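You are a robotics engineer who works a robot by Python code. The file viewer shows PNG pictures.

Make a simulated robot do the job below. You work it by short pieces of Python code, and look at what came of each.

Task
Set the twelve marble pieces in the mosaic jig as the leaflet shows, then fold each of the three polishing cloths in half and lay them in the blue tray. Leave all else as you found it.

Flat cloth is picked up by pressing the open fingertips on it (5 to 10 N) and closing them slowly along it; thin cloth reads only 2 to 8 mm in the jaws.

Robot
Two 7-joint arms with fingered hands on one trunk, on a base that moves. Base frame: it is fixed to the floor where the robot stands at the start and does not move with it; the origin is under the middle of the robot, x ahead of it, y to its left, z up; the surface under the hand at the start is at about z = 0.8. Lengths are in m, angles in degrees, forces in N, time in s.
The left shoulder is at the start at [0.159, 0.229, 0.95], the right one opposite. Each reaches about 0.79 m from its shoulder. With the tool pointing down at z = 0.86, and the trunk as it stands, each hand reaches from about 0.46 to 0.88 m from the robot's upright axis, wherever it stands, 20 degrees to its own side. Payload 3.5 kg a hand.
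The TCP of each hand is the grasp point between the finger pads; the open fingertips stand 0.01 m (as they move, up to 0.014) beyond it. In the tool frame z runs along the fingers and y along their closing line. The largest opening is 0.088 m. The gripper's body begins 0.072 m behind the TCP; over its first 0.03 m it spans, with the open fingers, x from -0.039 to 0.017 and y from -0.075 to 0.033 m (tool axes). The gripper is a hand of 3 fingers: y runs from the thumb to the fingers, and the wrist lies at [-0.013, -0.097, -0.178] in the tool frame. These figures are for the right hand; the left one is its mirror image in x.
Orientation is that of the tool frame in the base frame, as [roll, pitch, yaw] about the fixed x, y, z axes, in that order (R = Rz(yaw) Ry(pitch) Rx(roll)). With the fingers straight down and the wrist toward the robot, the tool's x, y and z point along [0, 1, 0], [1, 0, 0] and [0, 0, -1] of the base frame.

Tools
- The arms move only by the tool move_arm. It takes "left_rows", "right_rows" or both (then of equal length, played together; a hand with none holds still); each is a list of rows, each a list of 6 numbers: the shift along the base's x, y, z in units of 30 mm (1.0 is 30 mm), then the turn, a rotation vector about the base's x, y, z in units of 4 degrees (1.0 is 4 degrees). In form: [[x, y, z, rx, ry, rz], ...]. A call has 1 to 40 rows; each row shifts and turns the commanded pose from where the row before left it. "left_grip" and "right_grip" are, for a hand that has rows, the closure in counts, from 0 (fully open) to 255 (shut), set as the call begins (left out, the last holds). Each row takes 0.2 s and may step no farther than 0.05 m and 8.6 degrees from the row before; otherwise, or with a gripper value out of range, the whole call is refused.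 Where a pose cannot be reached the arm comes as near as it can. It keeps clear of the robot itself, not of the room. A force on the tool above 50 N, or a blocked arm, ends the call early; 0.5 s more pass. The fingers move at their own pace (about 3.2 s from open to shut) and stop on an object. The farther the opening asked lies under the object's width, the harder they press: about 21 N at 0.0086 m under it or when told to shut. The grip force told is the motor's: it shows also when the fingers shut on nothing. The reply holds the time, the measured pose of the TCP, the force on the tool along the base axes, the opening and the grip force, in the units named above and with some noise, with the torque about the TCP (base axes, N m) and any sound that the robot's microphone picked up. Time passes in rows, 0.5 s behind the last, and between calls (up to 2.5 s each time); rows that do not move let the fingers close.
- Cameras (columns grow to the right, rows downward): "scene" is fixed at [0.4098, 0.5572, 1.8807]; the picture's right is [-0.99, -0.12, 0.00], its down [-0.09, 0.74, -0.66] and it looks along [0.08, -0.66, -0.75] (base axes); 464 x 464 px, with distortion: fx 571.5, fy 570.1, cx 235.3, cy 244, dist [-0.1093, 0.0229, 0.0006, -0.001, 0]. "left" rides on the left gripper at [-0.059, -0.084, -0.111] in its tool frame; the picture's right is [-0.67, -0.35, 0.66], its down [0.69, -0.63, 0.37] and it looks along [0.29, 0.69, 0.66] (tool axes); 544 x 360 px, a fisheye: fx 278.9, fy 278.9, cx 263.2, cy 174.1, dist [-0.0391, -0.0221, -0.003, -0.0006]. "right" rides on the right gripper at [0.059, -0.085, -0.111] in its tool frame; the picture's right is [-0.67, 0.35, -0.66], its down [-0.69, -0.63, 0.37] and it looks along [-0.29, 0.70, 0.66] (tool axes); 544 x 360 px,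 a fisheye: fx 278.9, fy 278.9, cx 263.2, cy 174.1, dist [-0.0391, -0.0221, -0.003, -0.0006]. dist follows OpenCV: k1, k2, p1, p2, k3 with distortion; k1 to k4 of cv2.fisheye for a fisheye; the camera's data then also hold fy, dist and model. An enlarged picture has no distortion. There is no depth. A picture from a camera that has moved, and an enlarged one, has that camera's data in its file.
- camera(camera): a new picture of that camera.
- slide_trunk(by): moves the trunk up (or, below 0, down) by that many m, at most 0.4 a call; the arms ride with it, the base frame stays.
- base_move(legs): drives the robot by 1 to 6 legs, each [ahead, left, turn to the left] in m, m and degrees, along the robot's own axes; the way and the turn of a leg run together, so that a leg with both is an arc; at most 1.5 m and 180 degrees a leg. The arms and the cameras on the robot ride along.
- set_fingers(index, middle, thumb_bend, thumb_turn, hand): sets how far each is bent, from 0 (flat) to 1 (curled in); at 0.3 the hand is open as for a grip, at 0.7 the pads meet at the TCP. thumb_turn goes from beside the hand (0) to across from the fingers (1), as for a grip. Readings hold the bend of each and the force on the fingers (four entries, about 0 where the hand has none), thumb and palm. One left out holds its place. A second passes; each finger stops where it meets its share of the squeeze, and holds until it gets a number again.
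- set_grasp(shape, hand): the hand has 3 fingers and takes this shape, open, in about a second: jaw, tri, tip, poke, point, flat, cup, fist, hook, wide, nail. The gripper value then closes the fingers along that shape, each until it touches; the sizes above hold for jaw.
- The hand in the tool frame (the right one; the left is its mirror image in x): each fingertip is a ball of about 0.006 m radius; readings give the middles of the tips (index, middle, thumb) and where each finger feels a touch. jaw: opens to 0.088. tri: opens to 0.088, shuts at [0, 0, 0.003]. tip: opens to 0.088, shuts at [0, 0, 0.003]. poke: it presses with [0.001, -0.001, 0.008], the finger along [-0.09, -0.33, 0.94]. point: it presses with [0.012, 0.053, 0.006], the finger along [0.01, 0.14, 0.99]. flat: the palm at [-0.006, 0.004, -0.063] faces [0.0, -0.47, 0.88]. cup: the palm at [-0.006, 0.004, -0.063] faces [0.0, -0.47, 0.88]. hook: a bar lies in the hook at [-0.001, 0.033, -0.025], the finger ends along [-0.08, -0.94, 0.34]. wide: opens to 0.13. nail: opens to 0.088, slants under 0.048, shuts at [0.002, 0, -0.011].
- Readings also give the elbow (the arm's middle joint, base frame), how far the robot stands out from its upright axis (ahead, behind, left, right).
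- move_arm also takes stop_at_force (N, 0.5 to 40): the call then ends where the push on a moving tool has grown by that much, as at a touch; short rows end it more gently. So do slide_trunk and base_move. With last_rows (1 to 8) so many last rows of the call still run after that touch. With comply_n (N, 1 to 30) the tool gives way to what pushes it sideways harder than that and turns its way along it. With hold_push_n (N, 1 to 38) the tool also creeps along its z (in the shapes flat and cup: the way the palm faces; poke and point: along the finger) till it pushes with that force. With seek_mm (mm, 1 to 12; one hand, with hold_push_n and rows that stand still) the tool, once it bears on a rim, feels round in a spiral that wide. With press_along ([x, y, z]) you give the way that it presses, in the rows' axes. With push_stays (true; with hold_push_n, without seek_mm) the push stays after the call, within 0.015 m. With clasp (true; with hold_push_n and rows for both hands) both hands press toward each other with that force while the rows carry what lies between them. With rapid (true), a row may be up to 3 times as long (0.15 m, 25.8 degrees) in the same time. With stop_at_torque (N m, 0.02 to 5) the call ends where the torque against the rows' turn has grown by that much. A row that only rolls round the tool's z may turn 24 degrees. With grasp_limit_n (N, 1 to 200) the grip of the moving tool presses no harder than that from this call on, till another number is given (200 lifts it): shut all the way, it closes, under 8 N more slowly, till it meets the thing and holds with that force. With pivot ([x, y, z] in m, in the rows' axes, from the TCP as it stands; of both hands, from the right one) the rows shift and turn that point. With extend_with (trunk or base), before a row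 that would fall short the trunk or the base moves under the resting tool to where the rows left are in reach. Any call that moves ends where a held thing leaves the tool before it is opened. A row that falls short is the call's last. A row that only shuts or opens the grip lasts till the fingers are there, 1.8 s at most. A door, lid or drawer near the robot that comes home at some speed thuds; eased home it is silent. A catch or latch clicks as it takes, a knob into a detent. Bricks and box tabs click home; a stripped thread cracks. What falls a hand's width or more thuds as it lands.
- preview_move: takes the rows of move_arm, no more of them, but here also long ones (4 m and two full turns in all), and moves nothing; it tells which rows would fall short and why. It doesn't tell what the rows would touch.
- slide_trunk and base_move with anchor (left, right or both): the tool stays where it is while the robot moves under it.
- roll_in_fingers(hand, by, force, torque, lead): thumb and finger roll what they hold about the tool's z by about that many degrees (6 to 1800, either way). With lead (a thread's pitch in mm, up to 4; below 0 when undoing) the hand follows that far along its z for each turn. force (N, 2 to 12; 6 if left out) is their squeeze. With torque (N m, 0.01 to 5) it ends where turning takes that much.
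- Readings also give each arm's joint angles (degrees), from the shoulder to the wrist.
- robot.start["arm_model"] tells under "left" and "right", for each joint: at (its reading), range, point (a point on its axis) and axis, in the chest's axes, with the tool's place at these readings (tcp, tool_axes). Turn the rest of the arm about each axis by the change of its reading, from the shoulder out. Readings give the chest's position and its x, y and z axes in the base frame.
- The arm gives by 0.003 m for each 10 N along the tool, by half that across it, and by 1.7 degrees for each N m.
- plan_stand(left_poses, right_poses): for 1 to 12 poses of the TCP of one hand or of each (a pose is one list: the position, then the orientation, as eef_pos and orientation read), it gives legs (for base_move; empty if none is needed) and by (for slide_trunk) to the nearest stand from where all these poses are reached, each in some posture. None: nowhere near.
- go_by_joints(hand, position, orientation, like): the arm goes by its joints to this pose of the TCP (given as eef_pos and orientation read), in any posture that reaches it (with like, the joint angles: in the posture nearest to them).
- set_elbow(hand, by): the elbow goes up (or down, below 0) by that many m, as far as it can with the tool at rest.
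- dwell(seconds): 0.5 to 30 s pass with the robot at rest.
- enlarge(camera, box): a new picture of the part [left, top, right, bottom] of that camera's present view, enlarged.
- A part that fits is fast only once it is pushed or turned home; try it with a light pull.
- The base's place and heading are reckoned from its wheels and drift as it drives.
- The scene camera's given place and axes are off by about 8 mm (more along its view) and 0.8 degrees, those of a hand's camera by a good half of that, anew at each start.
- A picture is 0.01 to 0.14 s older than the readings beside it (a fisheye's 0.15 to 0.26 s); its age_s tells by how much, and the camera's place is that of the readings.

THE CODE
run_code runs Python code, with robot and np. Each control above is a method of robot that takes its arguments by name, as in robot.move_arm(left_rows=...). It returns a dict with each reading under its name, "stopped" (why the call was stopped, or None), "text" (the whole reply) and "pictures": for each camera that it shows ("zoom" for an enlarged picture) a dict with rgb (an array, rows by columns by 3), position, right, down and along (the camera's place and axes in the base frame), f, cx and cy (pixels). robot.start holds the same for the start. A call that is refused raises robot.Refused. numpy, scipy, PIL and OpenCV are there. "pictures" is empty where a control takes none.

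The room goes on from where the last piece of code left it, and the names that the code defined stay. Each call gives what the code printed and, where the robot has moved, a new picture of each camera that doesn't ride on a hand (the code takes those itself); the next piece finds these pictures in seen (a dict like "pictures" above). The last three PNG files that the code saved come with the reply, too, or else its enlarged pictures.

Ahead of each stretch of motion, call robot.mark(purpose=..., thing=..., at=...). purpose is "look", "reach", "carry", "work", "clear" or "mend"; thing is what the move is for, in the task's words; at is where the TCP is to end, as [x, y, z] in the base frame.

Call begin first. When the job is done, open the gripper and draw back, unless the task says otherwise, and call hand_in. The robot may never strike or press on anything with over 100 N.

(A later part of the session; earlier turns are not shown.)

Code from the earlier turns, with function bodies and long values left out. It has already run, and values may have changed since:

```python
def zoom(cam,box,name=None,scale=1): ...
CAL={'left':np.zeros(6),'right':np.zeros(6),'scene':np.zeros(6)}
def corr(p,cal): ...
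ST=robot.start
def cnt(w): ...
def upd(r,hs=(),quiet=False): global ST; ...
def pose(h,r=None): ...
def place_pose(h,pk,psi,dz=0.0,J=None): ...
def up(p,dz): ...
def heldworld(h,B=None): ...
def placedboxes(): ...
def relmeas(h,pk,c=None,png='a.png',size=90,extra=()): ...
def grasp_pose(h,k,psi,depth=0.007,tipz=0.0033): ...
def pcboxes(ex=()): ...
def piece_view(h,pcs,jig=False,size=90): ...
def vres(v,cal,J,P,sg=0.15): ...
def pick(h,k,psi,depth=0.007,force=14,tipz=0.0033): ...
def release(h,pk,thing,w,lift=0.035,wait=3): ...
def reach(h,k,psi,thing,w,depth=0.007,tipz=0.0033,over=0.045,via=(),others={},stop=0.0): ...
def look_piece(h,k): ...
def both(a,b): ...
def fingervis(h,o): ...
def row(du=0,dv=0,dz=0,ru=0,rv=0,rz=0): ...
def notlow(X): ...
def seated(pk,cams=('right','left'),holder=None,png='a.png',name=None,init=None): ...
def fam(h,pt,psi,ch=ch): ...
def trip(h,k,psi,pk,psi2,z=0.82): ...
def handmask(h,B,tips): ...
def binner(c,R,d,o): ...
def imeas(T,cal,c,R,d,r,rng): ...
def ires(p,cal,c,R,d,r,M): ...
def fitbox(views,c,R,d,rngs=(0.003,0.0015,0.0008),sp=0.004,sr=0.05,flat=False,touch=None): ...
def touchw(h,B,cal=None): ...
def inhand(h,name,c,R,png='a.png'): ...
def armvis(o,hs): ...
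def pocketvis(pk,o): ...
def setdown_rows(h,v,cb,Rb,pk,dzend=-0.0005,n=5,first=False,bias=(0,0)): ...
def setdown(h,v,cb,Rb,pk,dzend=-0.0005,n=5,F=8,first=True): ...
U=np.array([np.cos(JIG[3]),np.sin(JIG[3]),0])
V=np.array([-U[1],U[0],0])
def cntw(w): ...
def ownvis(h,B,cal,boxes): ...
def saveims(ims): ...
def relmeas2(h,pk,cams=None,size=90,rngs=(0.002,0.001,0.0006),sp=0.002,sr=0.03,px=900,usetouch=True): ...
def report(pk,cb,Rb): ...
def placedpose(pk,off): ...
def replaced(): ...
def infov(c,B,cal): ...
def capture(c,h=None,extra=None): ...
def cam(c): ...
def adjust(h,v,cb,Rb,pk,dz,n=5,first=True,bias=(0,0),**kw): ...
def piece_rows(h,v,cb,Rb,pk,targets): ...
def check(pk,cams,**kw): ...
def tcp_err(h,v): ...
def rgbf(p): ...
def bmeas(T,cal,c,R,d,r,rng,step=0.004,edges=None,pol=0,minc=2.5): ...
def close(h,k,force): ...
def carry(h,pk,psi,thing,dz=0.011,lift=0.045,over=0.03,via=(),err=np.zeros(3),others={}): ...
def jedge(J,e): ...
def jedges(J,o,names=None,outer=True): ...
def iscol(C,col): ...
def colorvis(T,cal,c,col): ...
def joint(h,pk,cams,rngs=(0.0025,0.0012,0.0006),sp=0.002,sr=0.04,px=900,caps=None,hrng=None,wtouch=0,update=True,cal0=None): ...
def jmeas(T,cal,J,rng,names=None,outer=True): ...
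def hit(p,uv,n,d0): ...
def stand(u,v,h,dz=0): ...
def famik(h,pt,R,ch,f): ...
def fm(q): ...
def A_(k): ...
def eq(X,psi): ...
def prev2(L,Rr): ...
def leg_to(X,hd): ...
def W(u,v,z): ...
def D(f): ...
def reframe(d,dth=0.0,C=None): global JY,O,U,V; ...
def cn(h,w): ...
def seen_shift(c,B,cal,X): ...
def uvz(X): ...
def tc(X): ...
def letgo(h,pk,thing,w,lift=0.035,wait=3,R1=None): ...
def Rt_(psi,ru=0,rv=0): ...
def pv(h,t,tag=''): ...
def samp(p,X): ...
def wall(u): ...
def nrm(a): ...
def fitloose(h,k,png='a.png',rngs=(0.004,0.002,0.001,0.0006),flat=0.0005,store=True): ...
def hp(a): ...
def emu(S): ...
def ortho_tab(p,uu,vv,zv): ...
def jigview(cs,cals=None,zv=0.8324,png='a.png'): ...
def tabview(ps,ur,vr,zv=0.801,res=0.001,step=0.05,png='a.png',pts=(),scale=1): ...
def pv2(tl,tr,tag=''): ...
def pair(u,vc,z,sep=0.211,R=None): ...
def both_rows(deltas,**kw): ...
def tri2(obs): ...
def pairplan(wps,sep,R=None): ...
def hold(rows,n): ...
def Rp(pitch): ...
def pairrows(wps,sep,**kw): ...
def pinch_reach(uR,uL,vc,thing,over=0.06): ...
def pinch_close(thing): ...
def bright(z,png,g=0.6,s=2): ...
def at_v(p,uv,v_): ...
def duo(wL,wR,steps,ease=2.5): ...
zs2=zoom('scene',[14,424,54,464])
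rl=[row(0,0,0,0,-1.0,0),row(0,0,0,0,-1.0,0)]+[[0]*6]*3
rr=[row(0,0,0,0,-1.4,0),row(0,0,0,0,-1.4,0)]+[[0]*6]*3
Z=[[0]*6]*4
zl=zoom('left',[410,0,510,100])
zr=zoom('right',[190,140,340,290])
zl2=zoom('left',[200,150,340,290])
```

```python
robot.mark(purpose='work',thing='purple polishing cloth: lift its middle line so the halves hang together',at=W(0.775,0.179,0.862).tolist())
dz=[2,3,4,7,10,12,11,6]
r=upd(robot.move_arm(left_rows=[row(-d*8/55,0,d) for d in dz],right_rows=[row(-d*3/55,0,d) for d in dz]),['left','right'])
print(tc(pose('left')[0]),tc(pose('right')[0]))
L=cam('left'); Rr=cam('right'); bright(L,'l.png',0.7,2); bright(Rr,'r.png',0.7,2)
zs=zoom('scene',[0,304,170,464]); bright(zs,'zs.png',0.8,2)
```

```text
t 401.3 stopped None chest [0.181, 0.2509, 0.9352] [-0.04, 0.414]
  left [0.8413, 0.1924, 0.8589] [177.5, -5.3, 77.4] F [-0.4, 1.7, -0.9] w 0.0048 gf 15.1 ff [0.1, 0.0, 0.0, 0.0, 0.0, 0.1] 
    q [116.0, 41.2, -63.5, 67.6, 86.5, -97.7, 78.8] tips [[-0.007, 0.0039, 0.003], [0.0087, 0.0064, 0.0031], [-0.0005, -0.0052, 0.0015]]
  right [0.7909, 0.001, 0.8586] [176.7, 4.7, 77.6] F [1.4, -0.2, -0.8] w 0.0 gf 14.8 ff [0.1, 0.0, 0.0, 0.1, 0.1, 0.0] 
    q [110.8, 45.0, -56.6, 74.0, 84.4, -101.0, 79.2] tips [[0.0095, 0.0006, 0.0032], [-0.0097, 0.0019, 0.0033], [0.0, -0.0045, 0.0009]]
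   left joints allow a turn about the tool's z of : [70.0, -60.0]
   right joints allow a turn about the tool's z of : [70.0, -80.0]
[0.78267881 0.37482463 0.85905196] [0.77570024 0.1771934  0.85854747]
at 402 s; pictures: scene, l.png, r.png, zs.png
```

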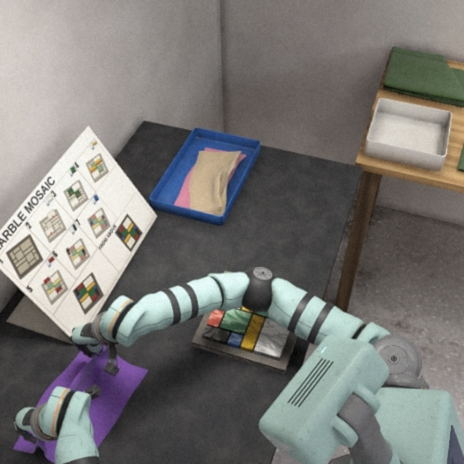

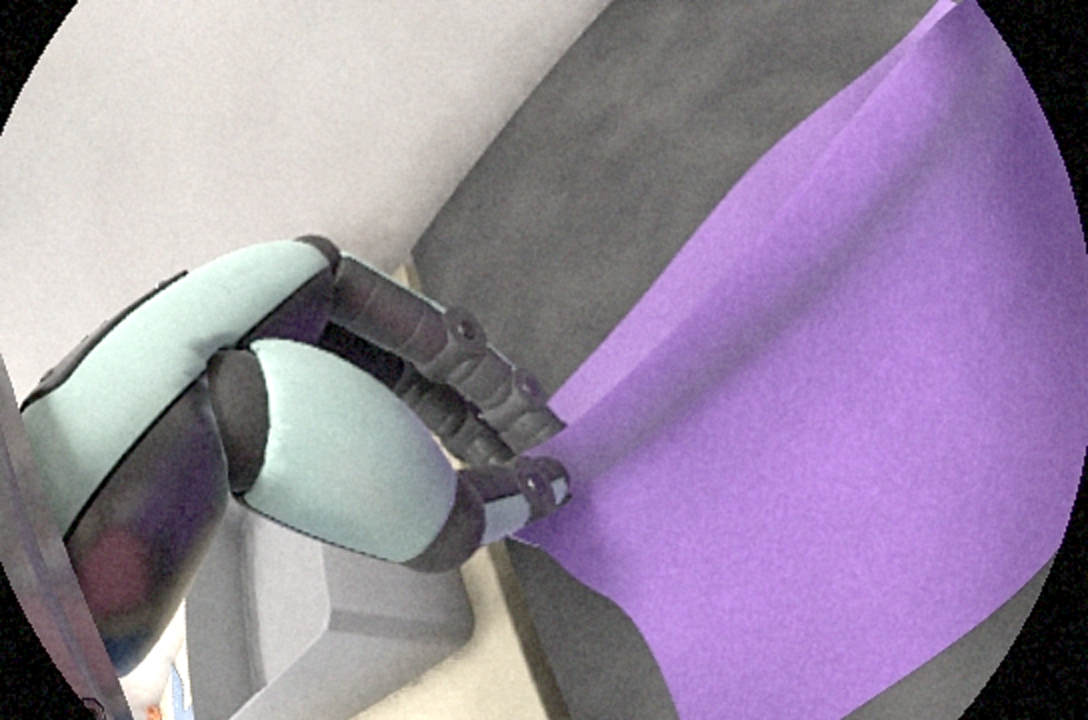

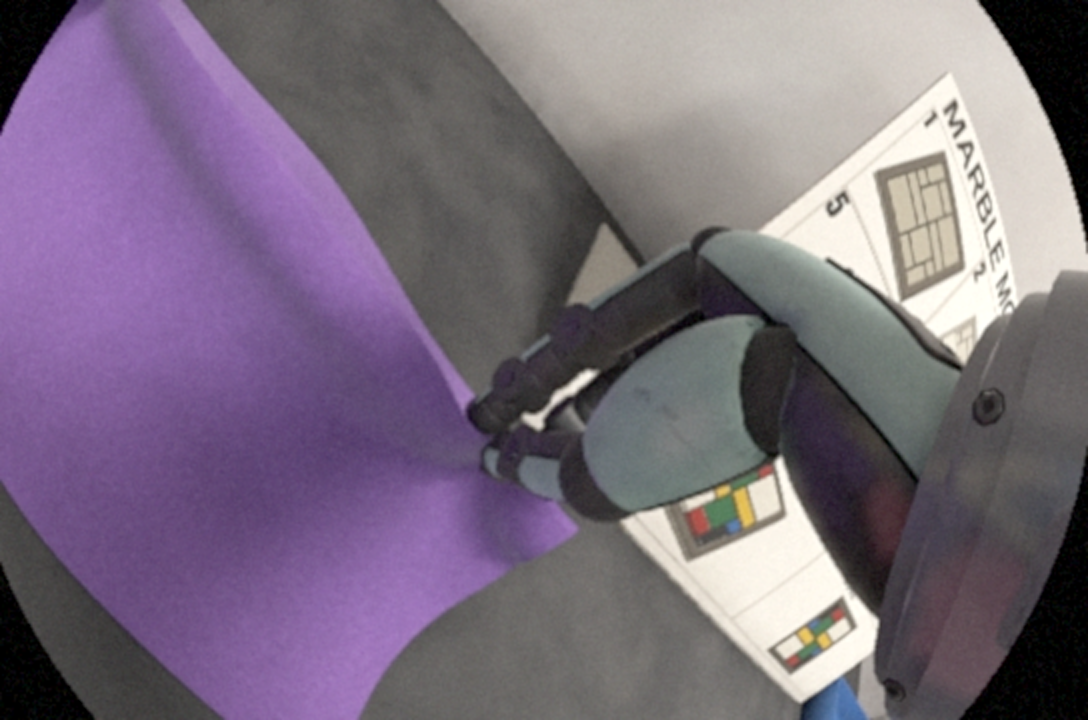

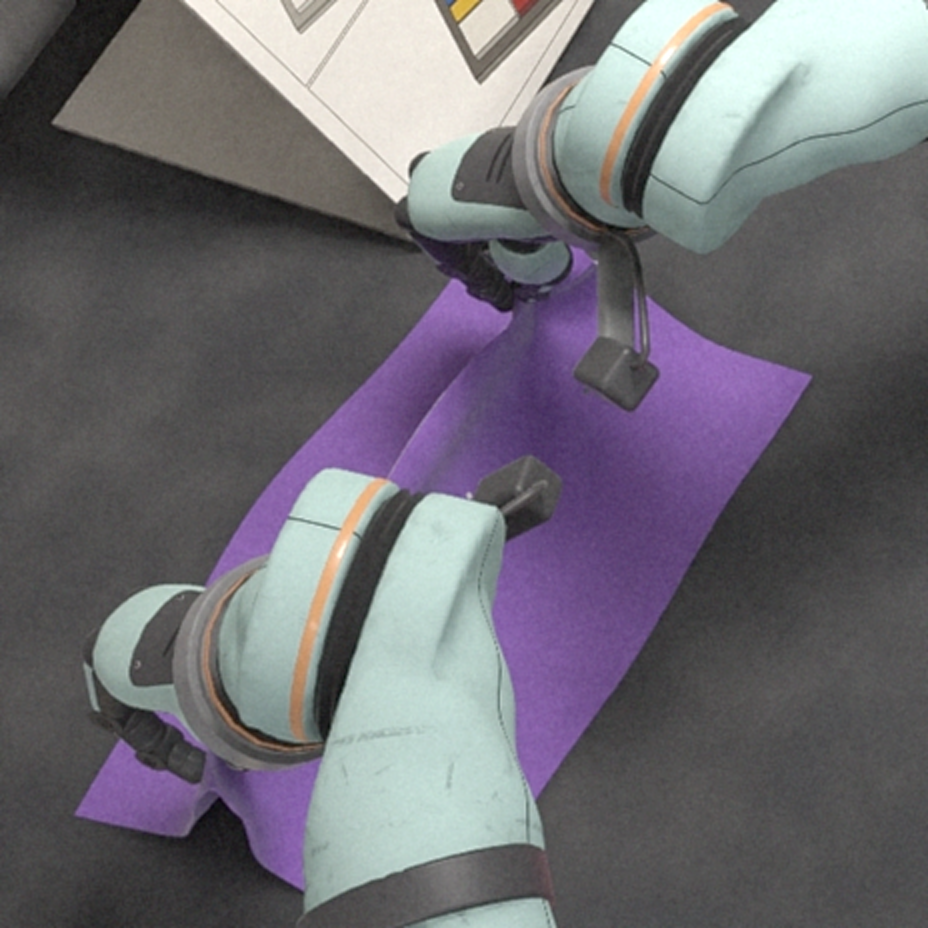

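```python
zl=zoom('left',[430,0,510,80]); bright(zl,'zl.png',0.9,1.6)
zr=zoom('right',[200,170,310,280]); bright(zr,'zr.png',0.9,1.6)
Lc=corr(L,CAL['left']); Rc_=corr(Rr,CAL['right'])
zsc=corr(zs,CAL['scene']); zsc['position']=np.array(zsc['position'])+0.0115*V+0.002*U
tabview([zsc,Lc,Rc_],(0.64,0.90),(0.12,0.45),0.802,png='t.png',scale=1.5)
```

```text
at 402 s; pictures: zl.png, zr.png, t.png
```

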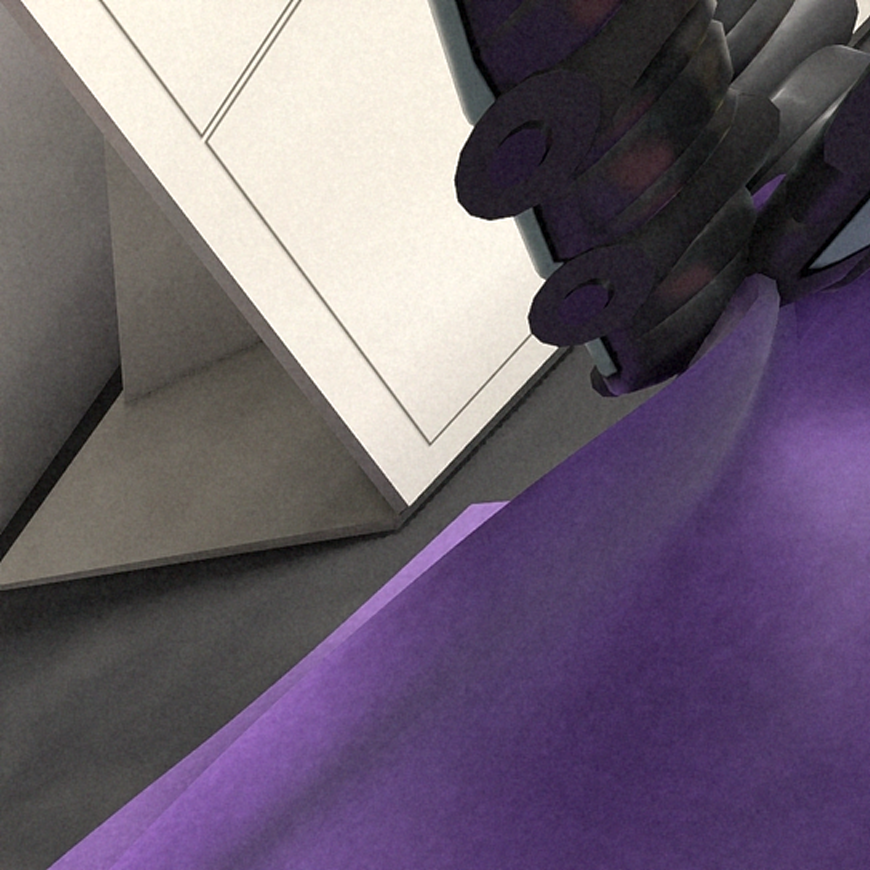

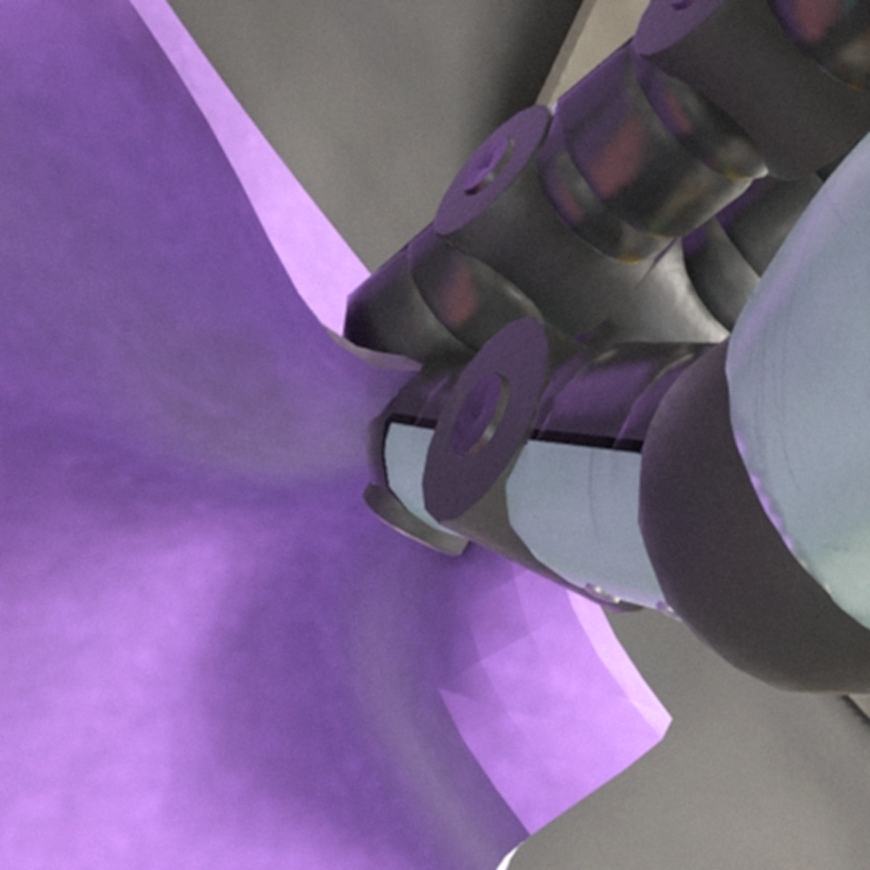

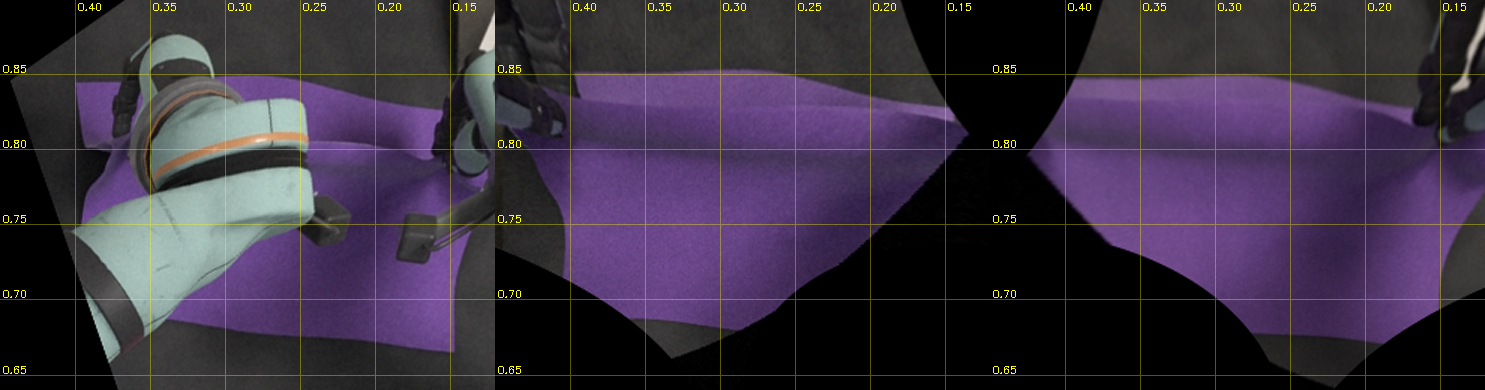

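```python
SEP3=0.201
rows=pairrows([(0.765,0.277,0.935,3,0.013),(0.72,0.280,1.015,5,0.017)],SEP3,ease=3)
print(len(rows['left_rows']),robot.preview_move(**rows)['text'][:100])
r=upd(robot.move_arm(**rows),['left','right'])
print(tc(pose('left')[0]),tc(pose('right')[0]))
L=cam('left'); Rr=cam('right'); bright(L,'l.png',0.7,2); bright(Rr,'r.png',0.7,2)
zs=zoom('scene',[0,264,200,464]); bright(zs,'zs.png',0.8,2)
```

```text
15 every row is in reach
left fingertips at the last pose, as now bent (base frame): [[0.784, 0.205, 1.
t 405.1 stopped None chest [0.1807, 0.251, 0.9352] [-0.04, 0.414]
  left [0.7816, 0.2117, 1.0143] [174.9, -0.1, 77.3] F [-0.6, -2.5, -2.6] w 0.0046 gf 15.1 ff [0.0, 0.0, 0.1, 0.0, 0.0, 0.0] 
    q [129.2, 49.1, -58.1, 74.8, 104.7, -114.0, 88.0] tips [[-0.007, 0.0039, 0.003], [0.0087, 0.0064, 0.0031], [-0.0005, -0.0052, 0.0015]]
  right [0.7375, 0.0163, 1.0153] [175.0, -0.3, 77.2] F [3.4, 2.7, -1.9] w 0.0 gf 15.2 ff [0.1, 0.1, 0.1, 0.0, 0.1, 0.1] 
    q [125.8, 49.8, -52.3, 76.1, 103.8, -118.0, 88.5] tips [[0.0042, 0.0033, 0.0026], [-0.0106, 0.0022, 0.0037], [-0.003, -0.0046, 0.0024]]
   left joints allow a turn about the tool's z of : [80.0, -70.0]
   right joints allow a turn about the tool's z of : [70.0, -90.0]
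[0.72018488 0.38055207 1.01448303] [0.72018041 0.1805514  1.01510472]
at 406 s; pictures: scene, l.png, r.png, zs.png
```

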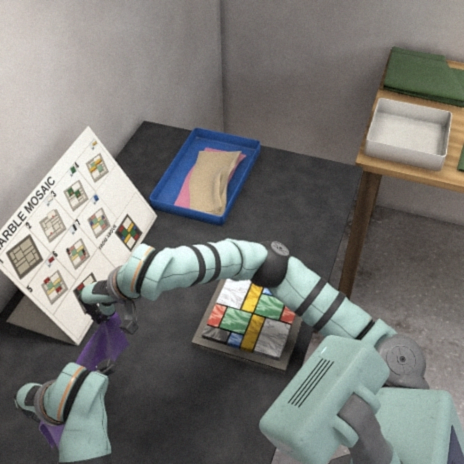

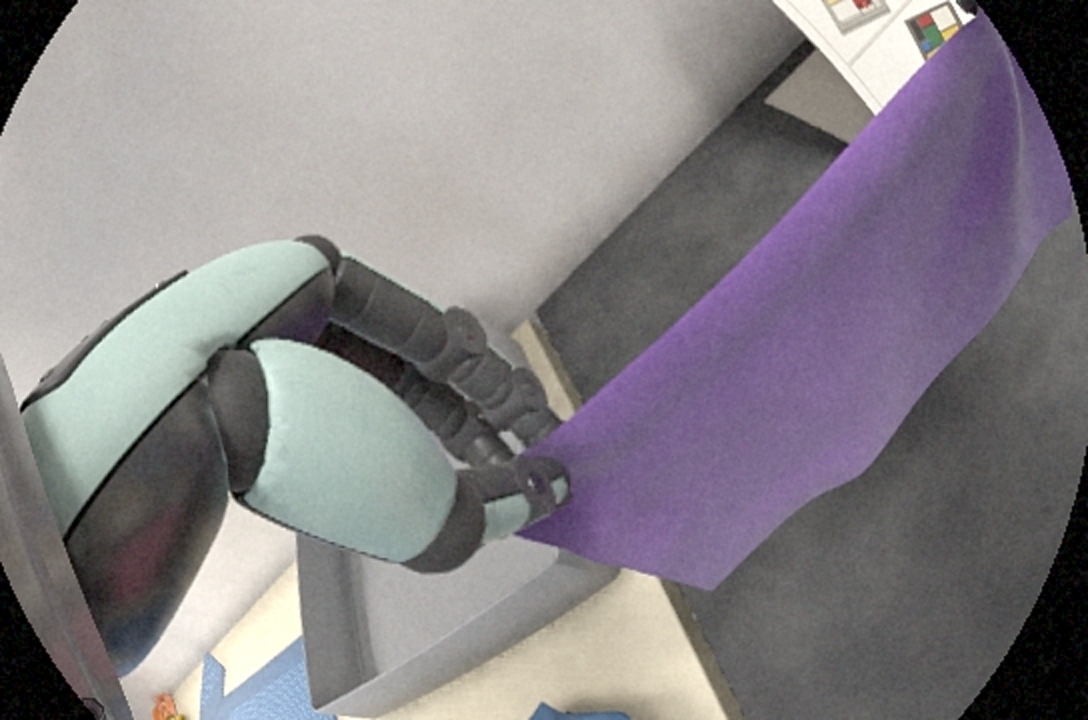

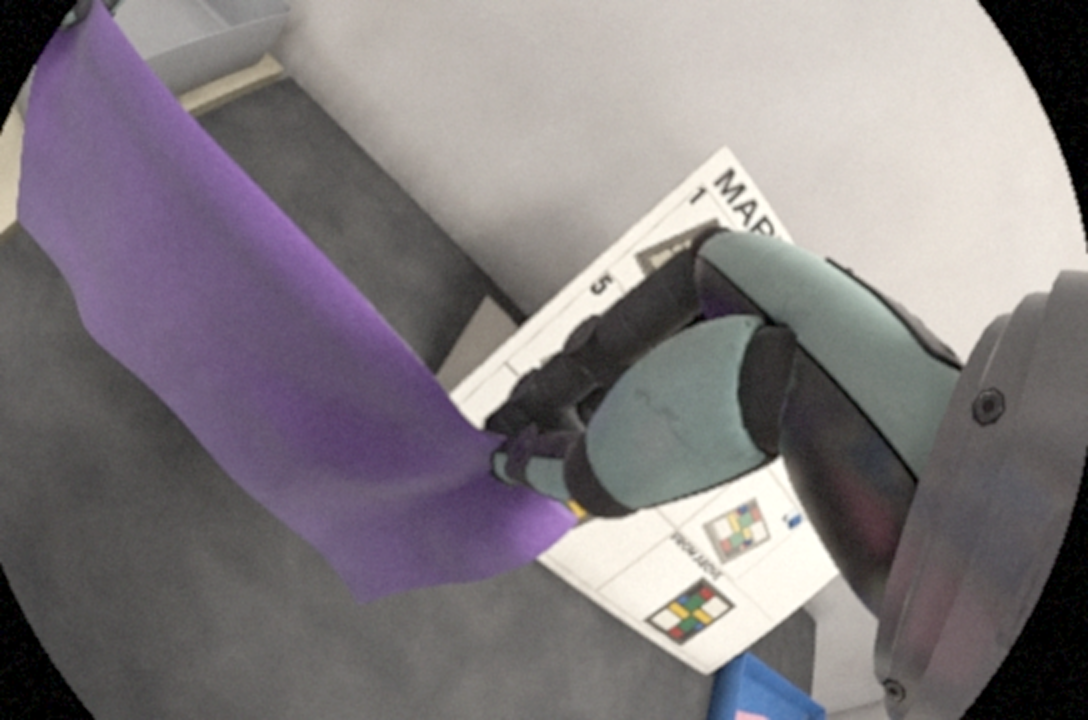

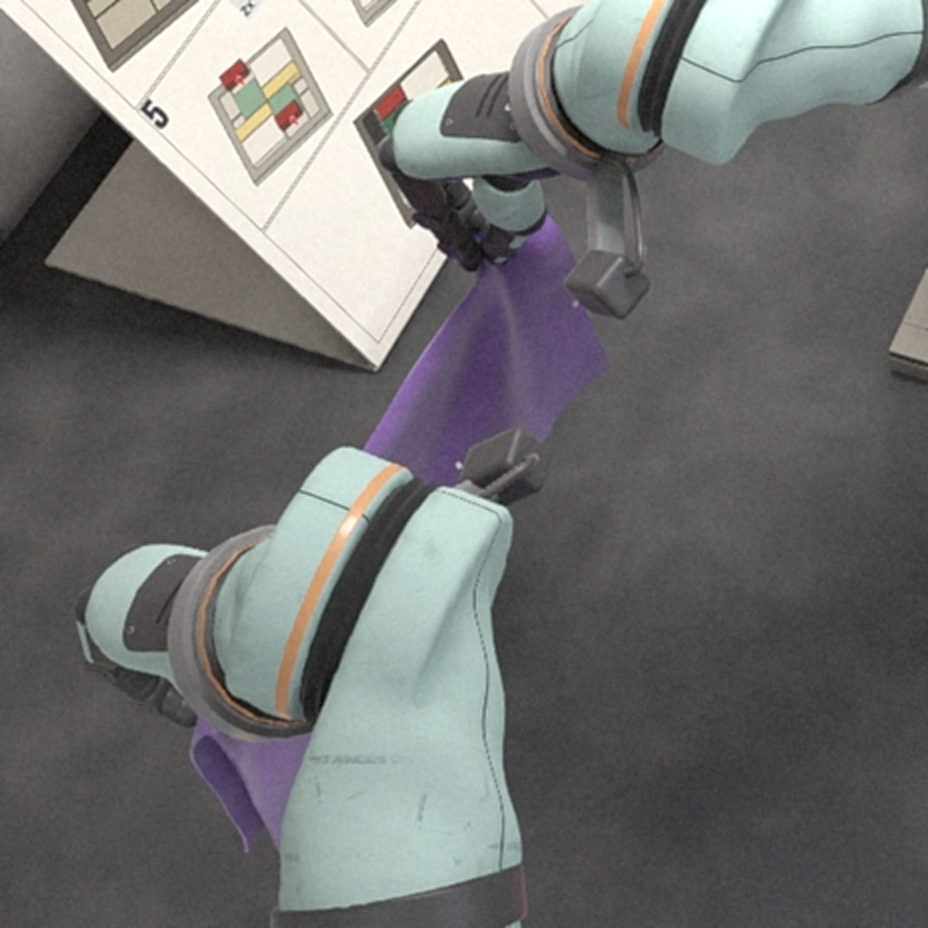

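```python
Lc=corr(L,CAL['left']); Rc_=corr(Rr,CAL['right'])
a=tri2([(Lc,(712/2,590/2)),(Rc_,(17/2,225/2))]); b=tri2([(Lc,(1070/2,215/2)),(Rc_,(360/2,602/2))]); c=tri2([(Lc,(862/2,474/2)),(Rc_,(88/2,330/2))])
print(a,b,c)
if min(a[0][2],b[0][2],c[0][2])>0.855:
    robot.mark(purpose='carry',thing='purple polishing cloth to the blue tray',at=W(0.73,-0.571,0.835).tolist())
    r=upd(robot.base_move(legs=[[0,-0.697,0]]),['left','right'])
    print(ST['robot x, y, heading'],tc(np.r_[ST['robot x, y, heading'][:2],0]))
    print(tc(pose('left')[0]),tc(pose('right')[0]))
    L=cam('left'); Rr=cam('right'); bright(L,'l.png',0.7,2); bright(Rr,'r.png',0.7,2)
    zs=zoom('scene',[140,100,290,250]); bright(zs,'zs.png',0.8,2)
```

```text
(array([0.7158, 0.4067, 0.8668]), [np.float64(1.1), np.float64(1.1)]) (array([0.7002, 0.1481, 0.8835]), [np.float64(0.1), np.float64(0.1)]) (array([0.7073, 0.32  , 0.8868]), [np.float64(0.1), np.float64(0.1)])
t 409.6 stopped None chest [0.0259, -0.4483, 0.9352] [-0.041, 0.414]
  left [0.6266, -0.4904, 1.0143] [174.9, -0.1, 77.0] F [-0.7, -2.6, -1.2] w 0.0046 gf 15.2 ff [0.0, 0.1, 0.0, 0.1, 0.0, 0.0] 
    q [129.2, 49.1, -58.1, 74.8, 104.7, -114.0, 88.1] tips [[-0.007, 0.0039, 0.003], [0.0087, 0.0064, 0.0031], [-0.0005, -0.0052, 0.0015]]
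  right [0.5814, -0.6856, 1.0156] [175.0, -0.2, 76.9] F [3.2, 1.6, -2.3] w 0.0 gf 14.9 ff [0.1, 0.0, 0.0, 0.0, 0.0, 0.1] 
    q [125.8, 49.8, -52.3, 76.1, 103.9, -118.0, 88.5] tips [[0.0042, 0.0033, 0.0026], [-0.0106, 0.0022, 0.0037], [-0.0029, -0.0041, 0.0003]]
[-0.0778, -0.4261, -12.9] [ 0.02089722 -0.42810116  0.        ]
[ 0.72192614 -0.33859874  1.01431086] [ 0.72076202 -0.53850648  1.01559906]
at 410 s; pictures: scene, l.png, r.png, zs.png
```

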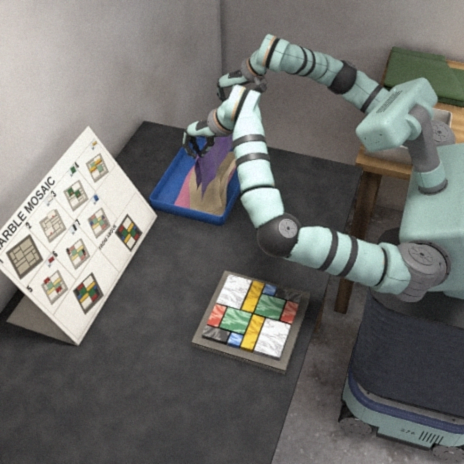

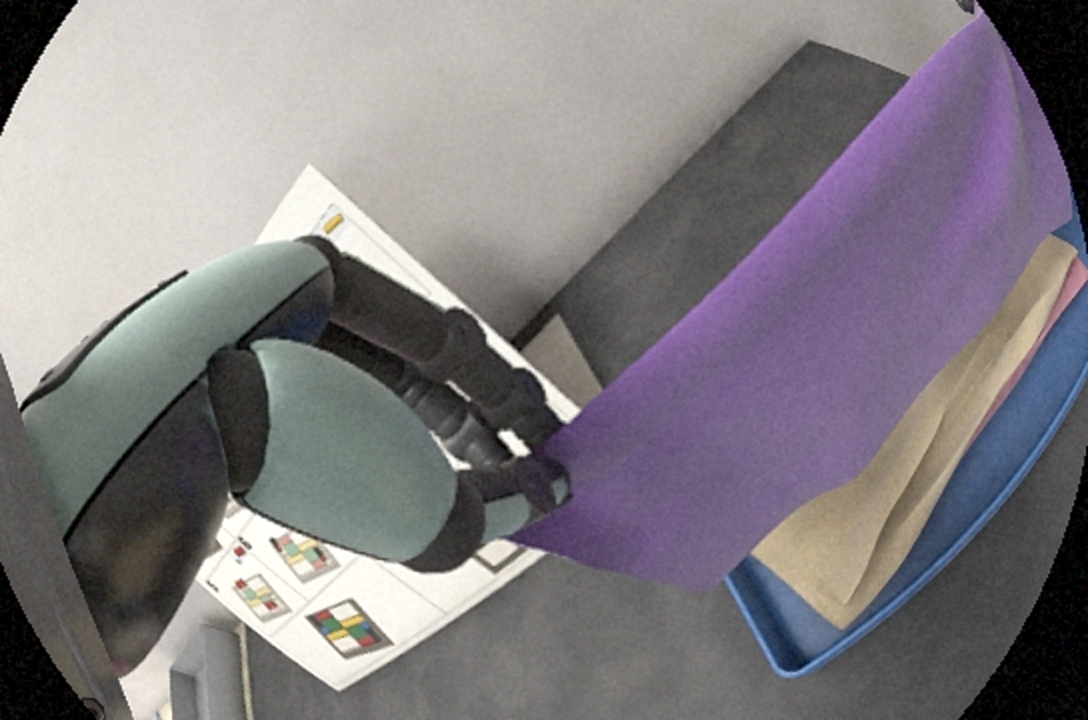

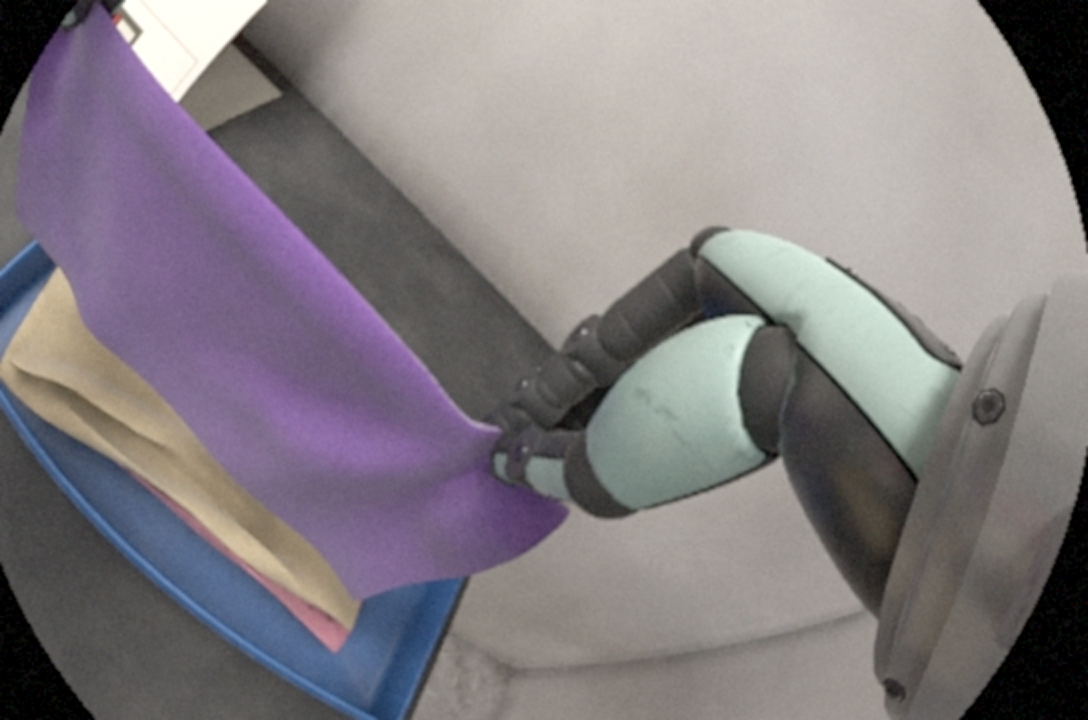

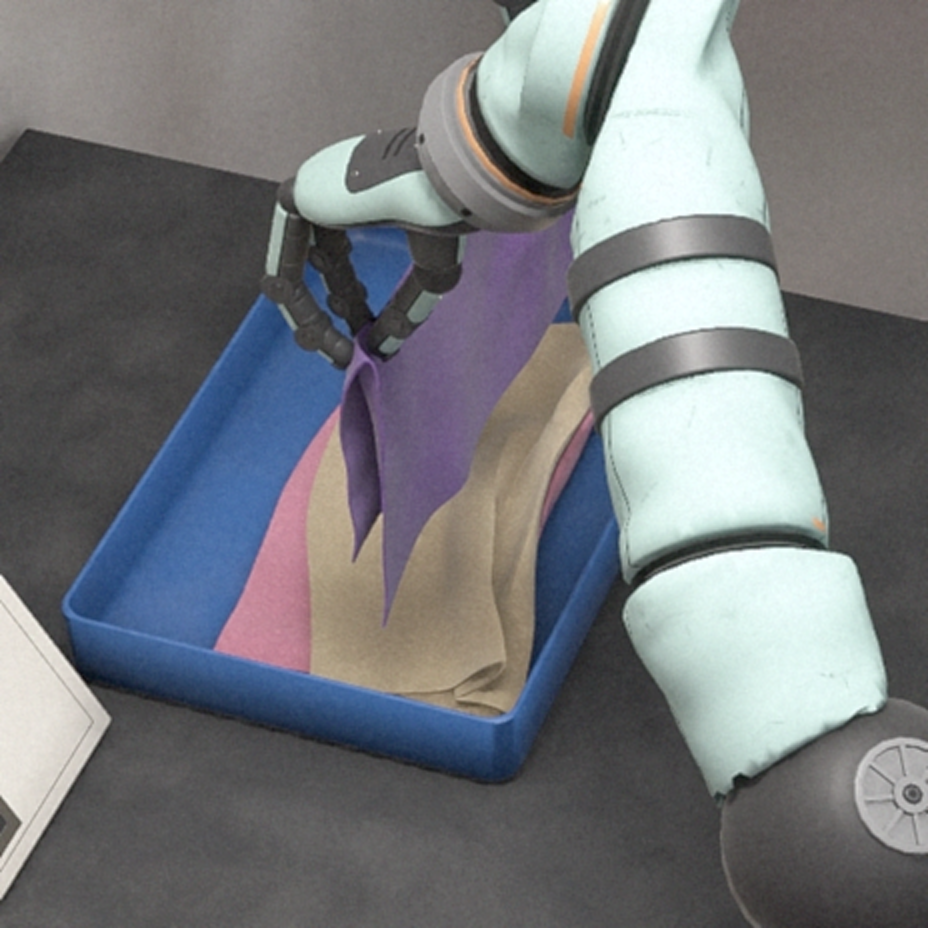

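```python
Lc=corr(L,CAL['left']); Rc_=corr(Rr,CAL['right']); zsc=corr(zs,CAL['scene'])
tabview([Lc,Rc_,zsc],(0.63,0.89),(-0.66,-0.28),0.841,png='t.png',scale=1.4,step=0.02)
print('near left',tri2([(Lc,(708/2,594/2)),(zsc,(385/2,628/2))]),tri2([(Lc,(708/2,594/2)),(Rc_,(16/2,222/2))]))
print('near right',tri2([(Lc,(1072/2,222/2)),(Rc_,(356/2,599/2))]))
for v_ in (-0.305,-0.315,-0.325): print('far left',at_v(zsc,np.array((354,563))/2,v_),'near left',at_v(zsc,np.array((385,628))/2,v_))
zr=zoom('right',[160,190,310,320]); bright(zr,'zr.png',0.8,1.6)
zl=zoom('left',[450,0,544,140]); bright(zl,'zl.png',0.8,1.6)
```

```text
near left (array([ 0.7144, -0.313 ,  0.8748]), [np.float64(1.0), np.float64(1.0)]) (array([ 0.7178, -0.3098,  0.8662]), [np.float64(0.7), np.float64(0.7)])
near right (array([ 0.6994, -0.5682,  0.884 ]), [np.float64(1.3), np.float64(1.3)])
far left [ 0.7215 -0.305   0.916 ] near left [ 0.7098 -0.305   0.883 ]
far left [ 0.7262 -0.315   0.9057] near left [ 0.7144 -0.315   0.8723]
far left [ 0.7308 -0.325   0.8953] near left [ 0.7189 -0.325   0.8616]
at 410 s; pictures: t.png, zr.png, zl.png
```

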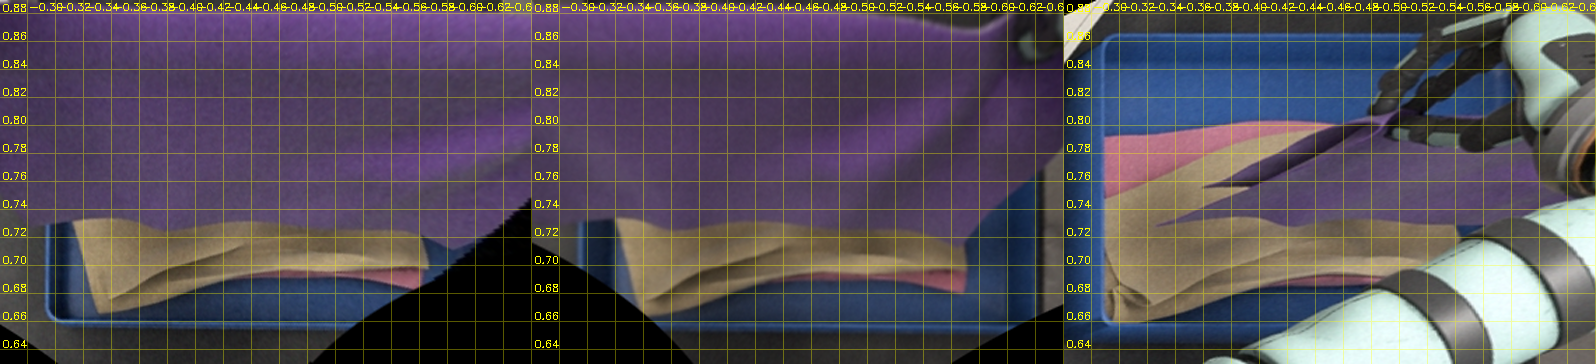

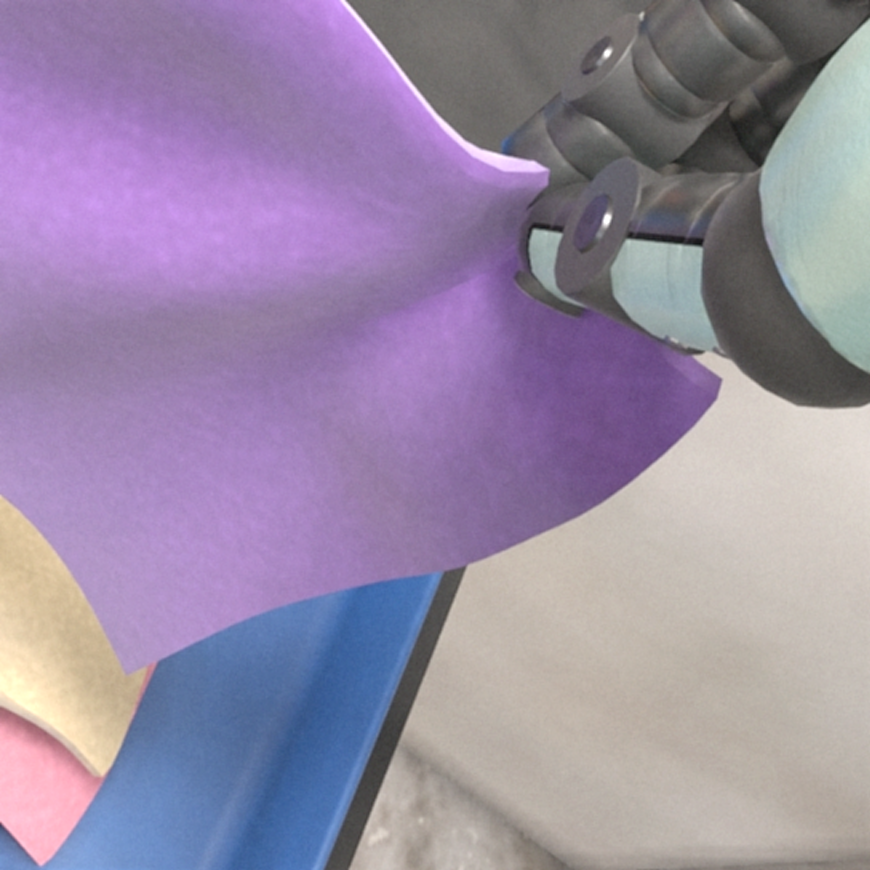

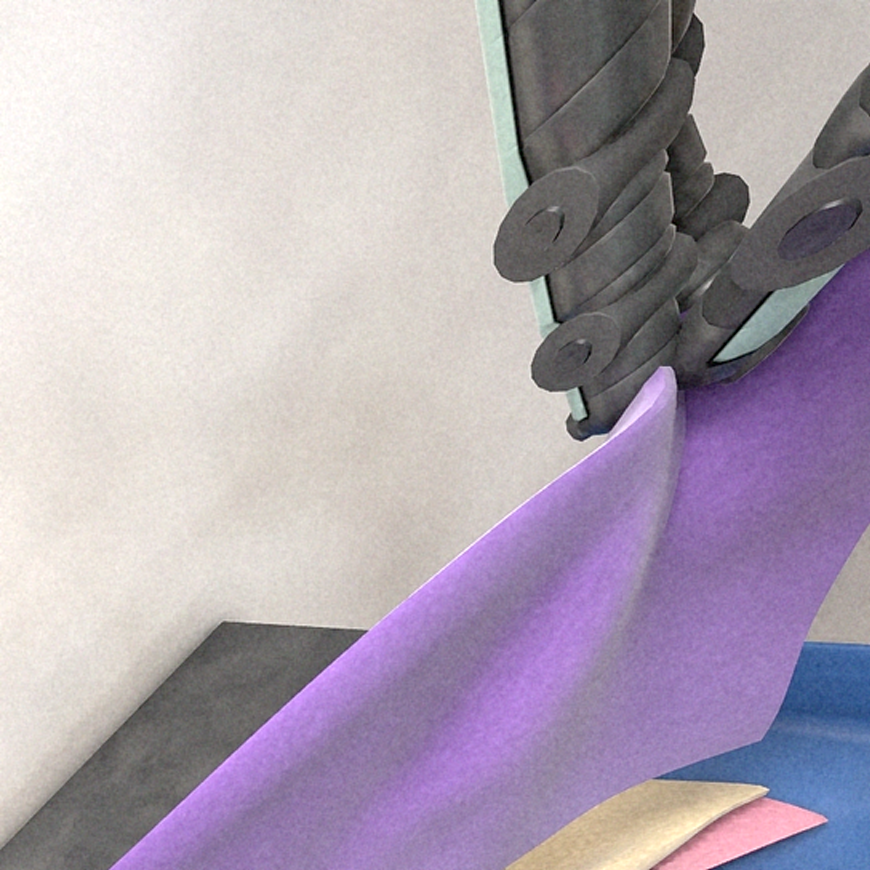

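```python
TV3=-0.4735; vl,vr=TV3+SEP3/2,TV3-SEP3/2
wL=[(0.80,vl+0.004,0.995,11),(0.839,vl,0.966,14),(0.838,vl,0.944,14),(0.812,vl,0.929,13)]
wR=[(0.80,vr+0.004,0.992,11),(0.842,vr,0.960,14),(0.843,vr,0.936,14),(0.814,vr,0.921,13)]
rows=duo(wL,wR,[0.024,0.018,0.009,0.009],ease=3)
t=robot.preview_move(**rows)['text']; print(len(rows['left_rows']),t[:200])
if 'fall short' not in t:
    r=upd(robot.move_arm(**rows),['left','right'])
    print(tc(pose('left')[0]),tc(pose('right')[0]))
    L=cam('left'); Rr=cam('right'); bright(L,'l.png',0.7,2); bright(Rr,'r.png',0.7,2)
    zs=zoom('scene',[140,125,230,215]); bright(zs,'zs.png',0.7,2)
```

```text
16 every row is in reach
left fingertips at the last pose, as now bent (base frame): [[0.709, -0.552, 0.929], [0.716, -0.537, 0.929], [0.702, -0.544, 0.928]]
right fingertips at the last pose, as now ben
t 413.2 stopped None chest [0.0261, -0.4493, 0.9352] [-0.041, 0.414]
  left [0.7067, -0.5454, 0.9291] [166.9, 0.2, 77.5] F [0.7, -1.6, -0.6] w 0.0046 gf 14.9 ff [0.0, 0.1, 0.1, 0.0, 0.1, 0.0] 
    q [120.2, 38.0, -59.5, 62.3, 78.0, -90.7, 77.2] tips [[-0.007, 0.0039, 0.003], [0.0089, 0.0063, 0.0033], [-0.0006, -0.0067, 0.0008]]
  right [0.6648, -0.7405, 0.9211] [166.8, 0.0, 77.3] F [2.9, 1.6, -0.1] w 0.0 gf 14.7 ff [0.0, 0.0, 0.0, 0.1, 0.0, 0.1] 
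    q [111.5, 47.8, -50.2, 70.0, 76.9, -91.4, 70.2] tips [[0.0042, 0.0033, 0.0026], [-0.0106, 0.0022, 0.0037], [-0.003, -0.004, 0.0012]]
   left joints allow a turn about the tool's z of : [60.0, -50.0]
   right joints allow a turn about the tool's z of : [70.0, -70.0]
[ 0.8120964  -0.37465667  0.92910859] [ 0.81415424 -0.57385256  0.92090007]
at 413 s; pictures: scene, l.png, r.png, zs.png
```

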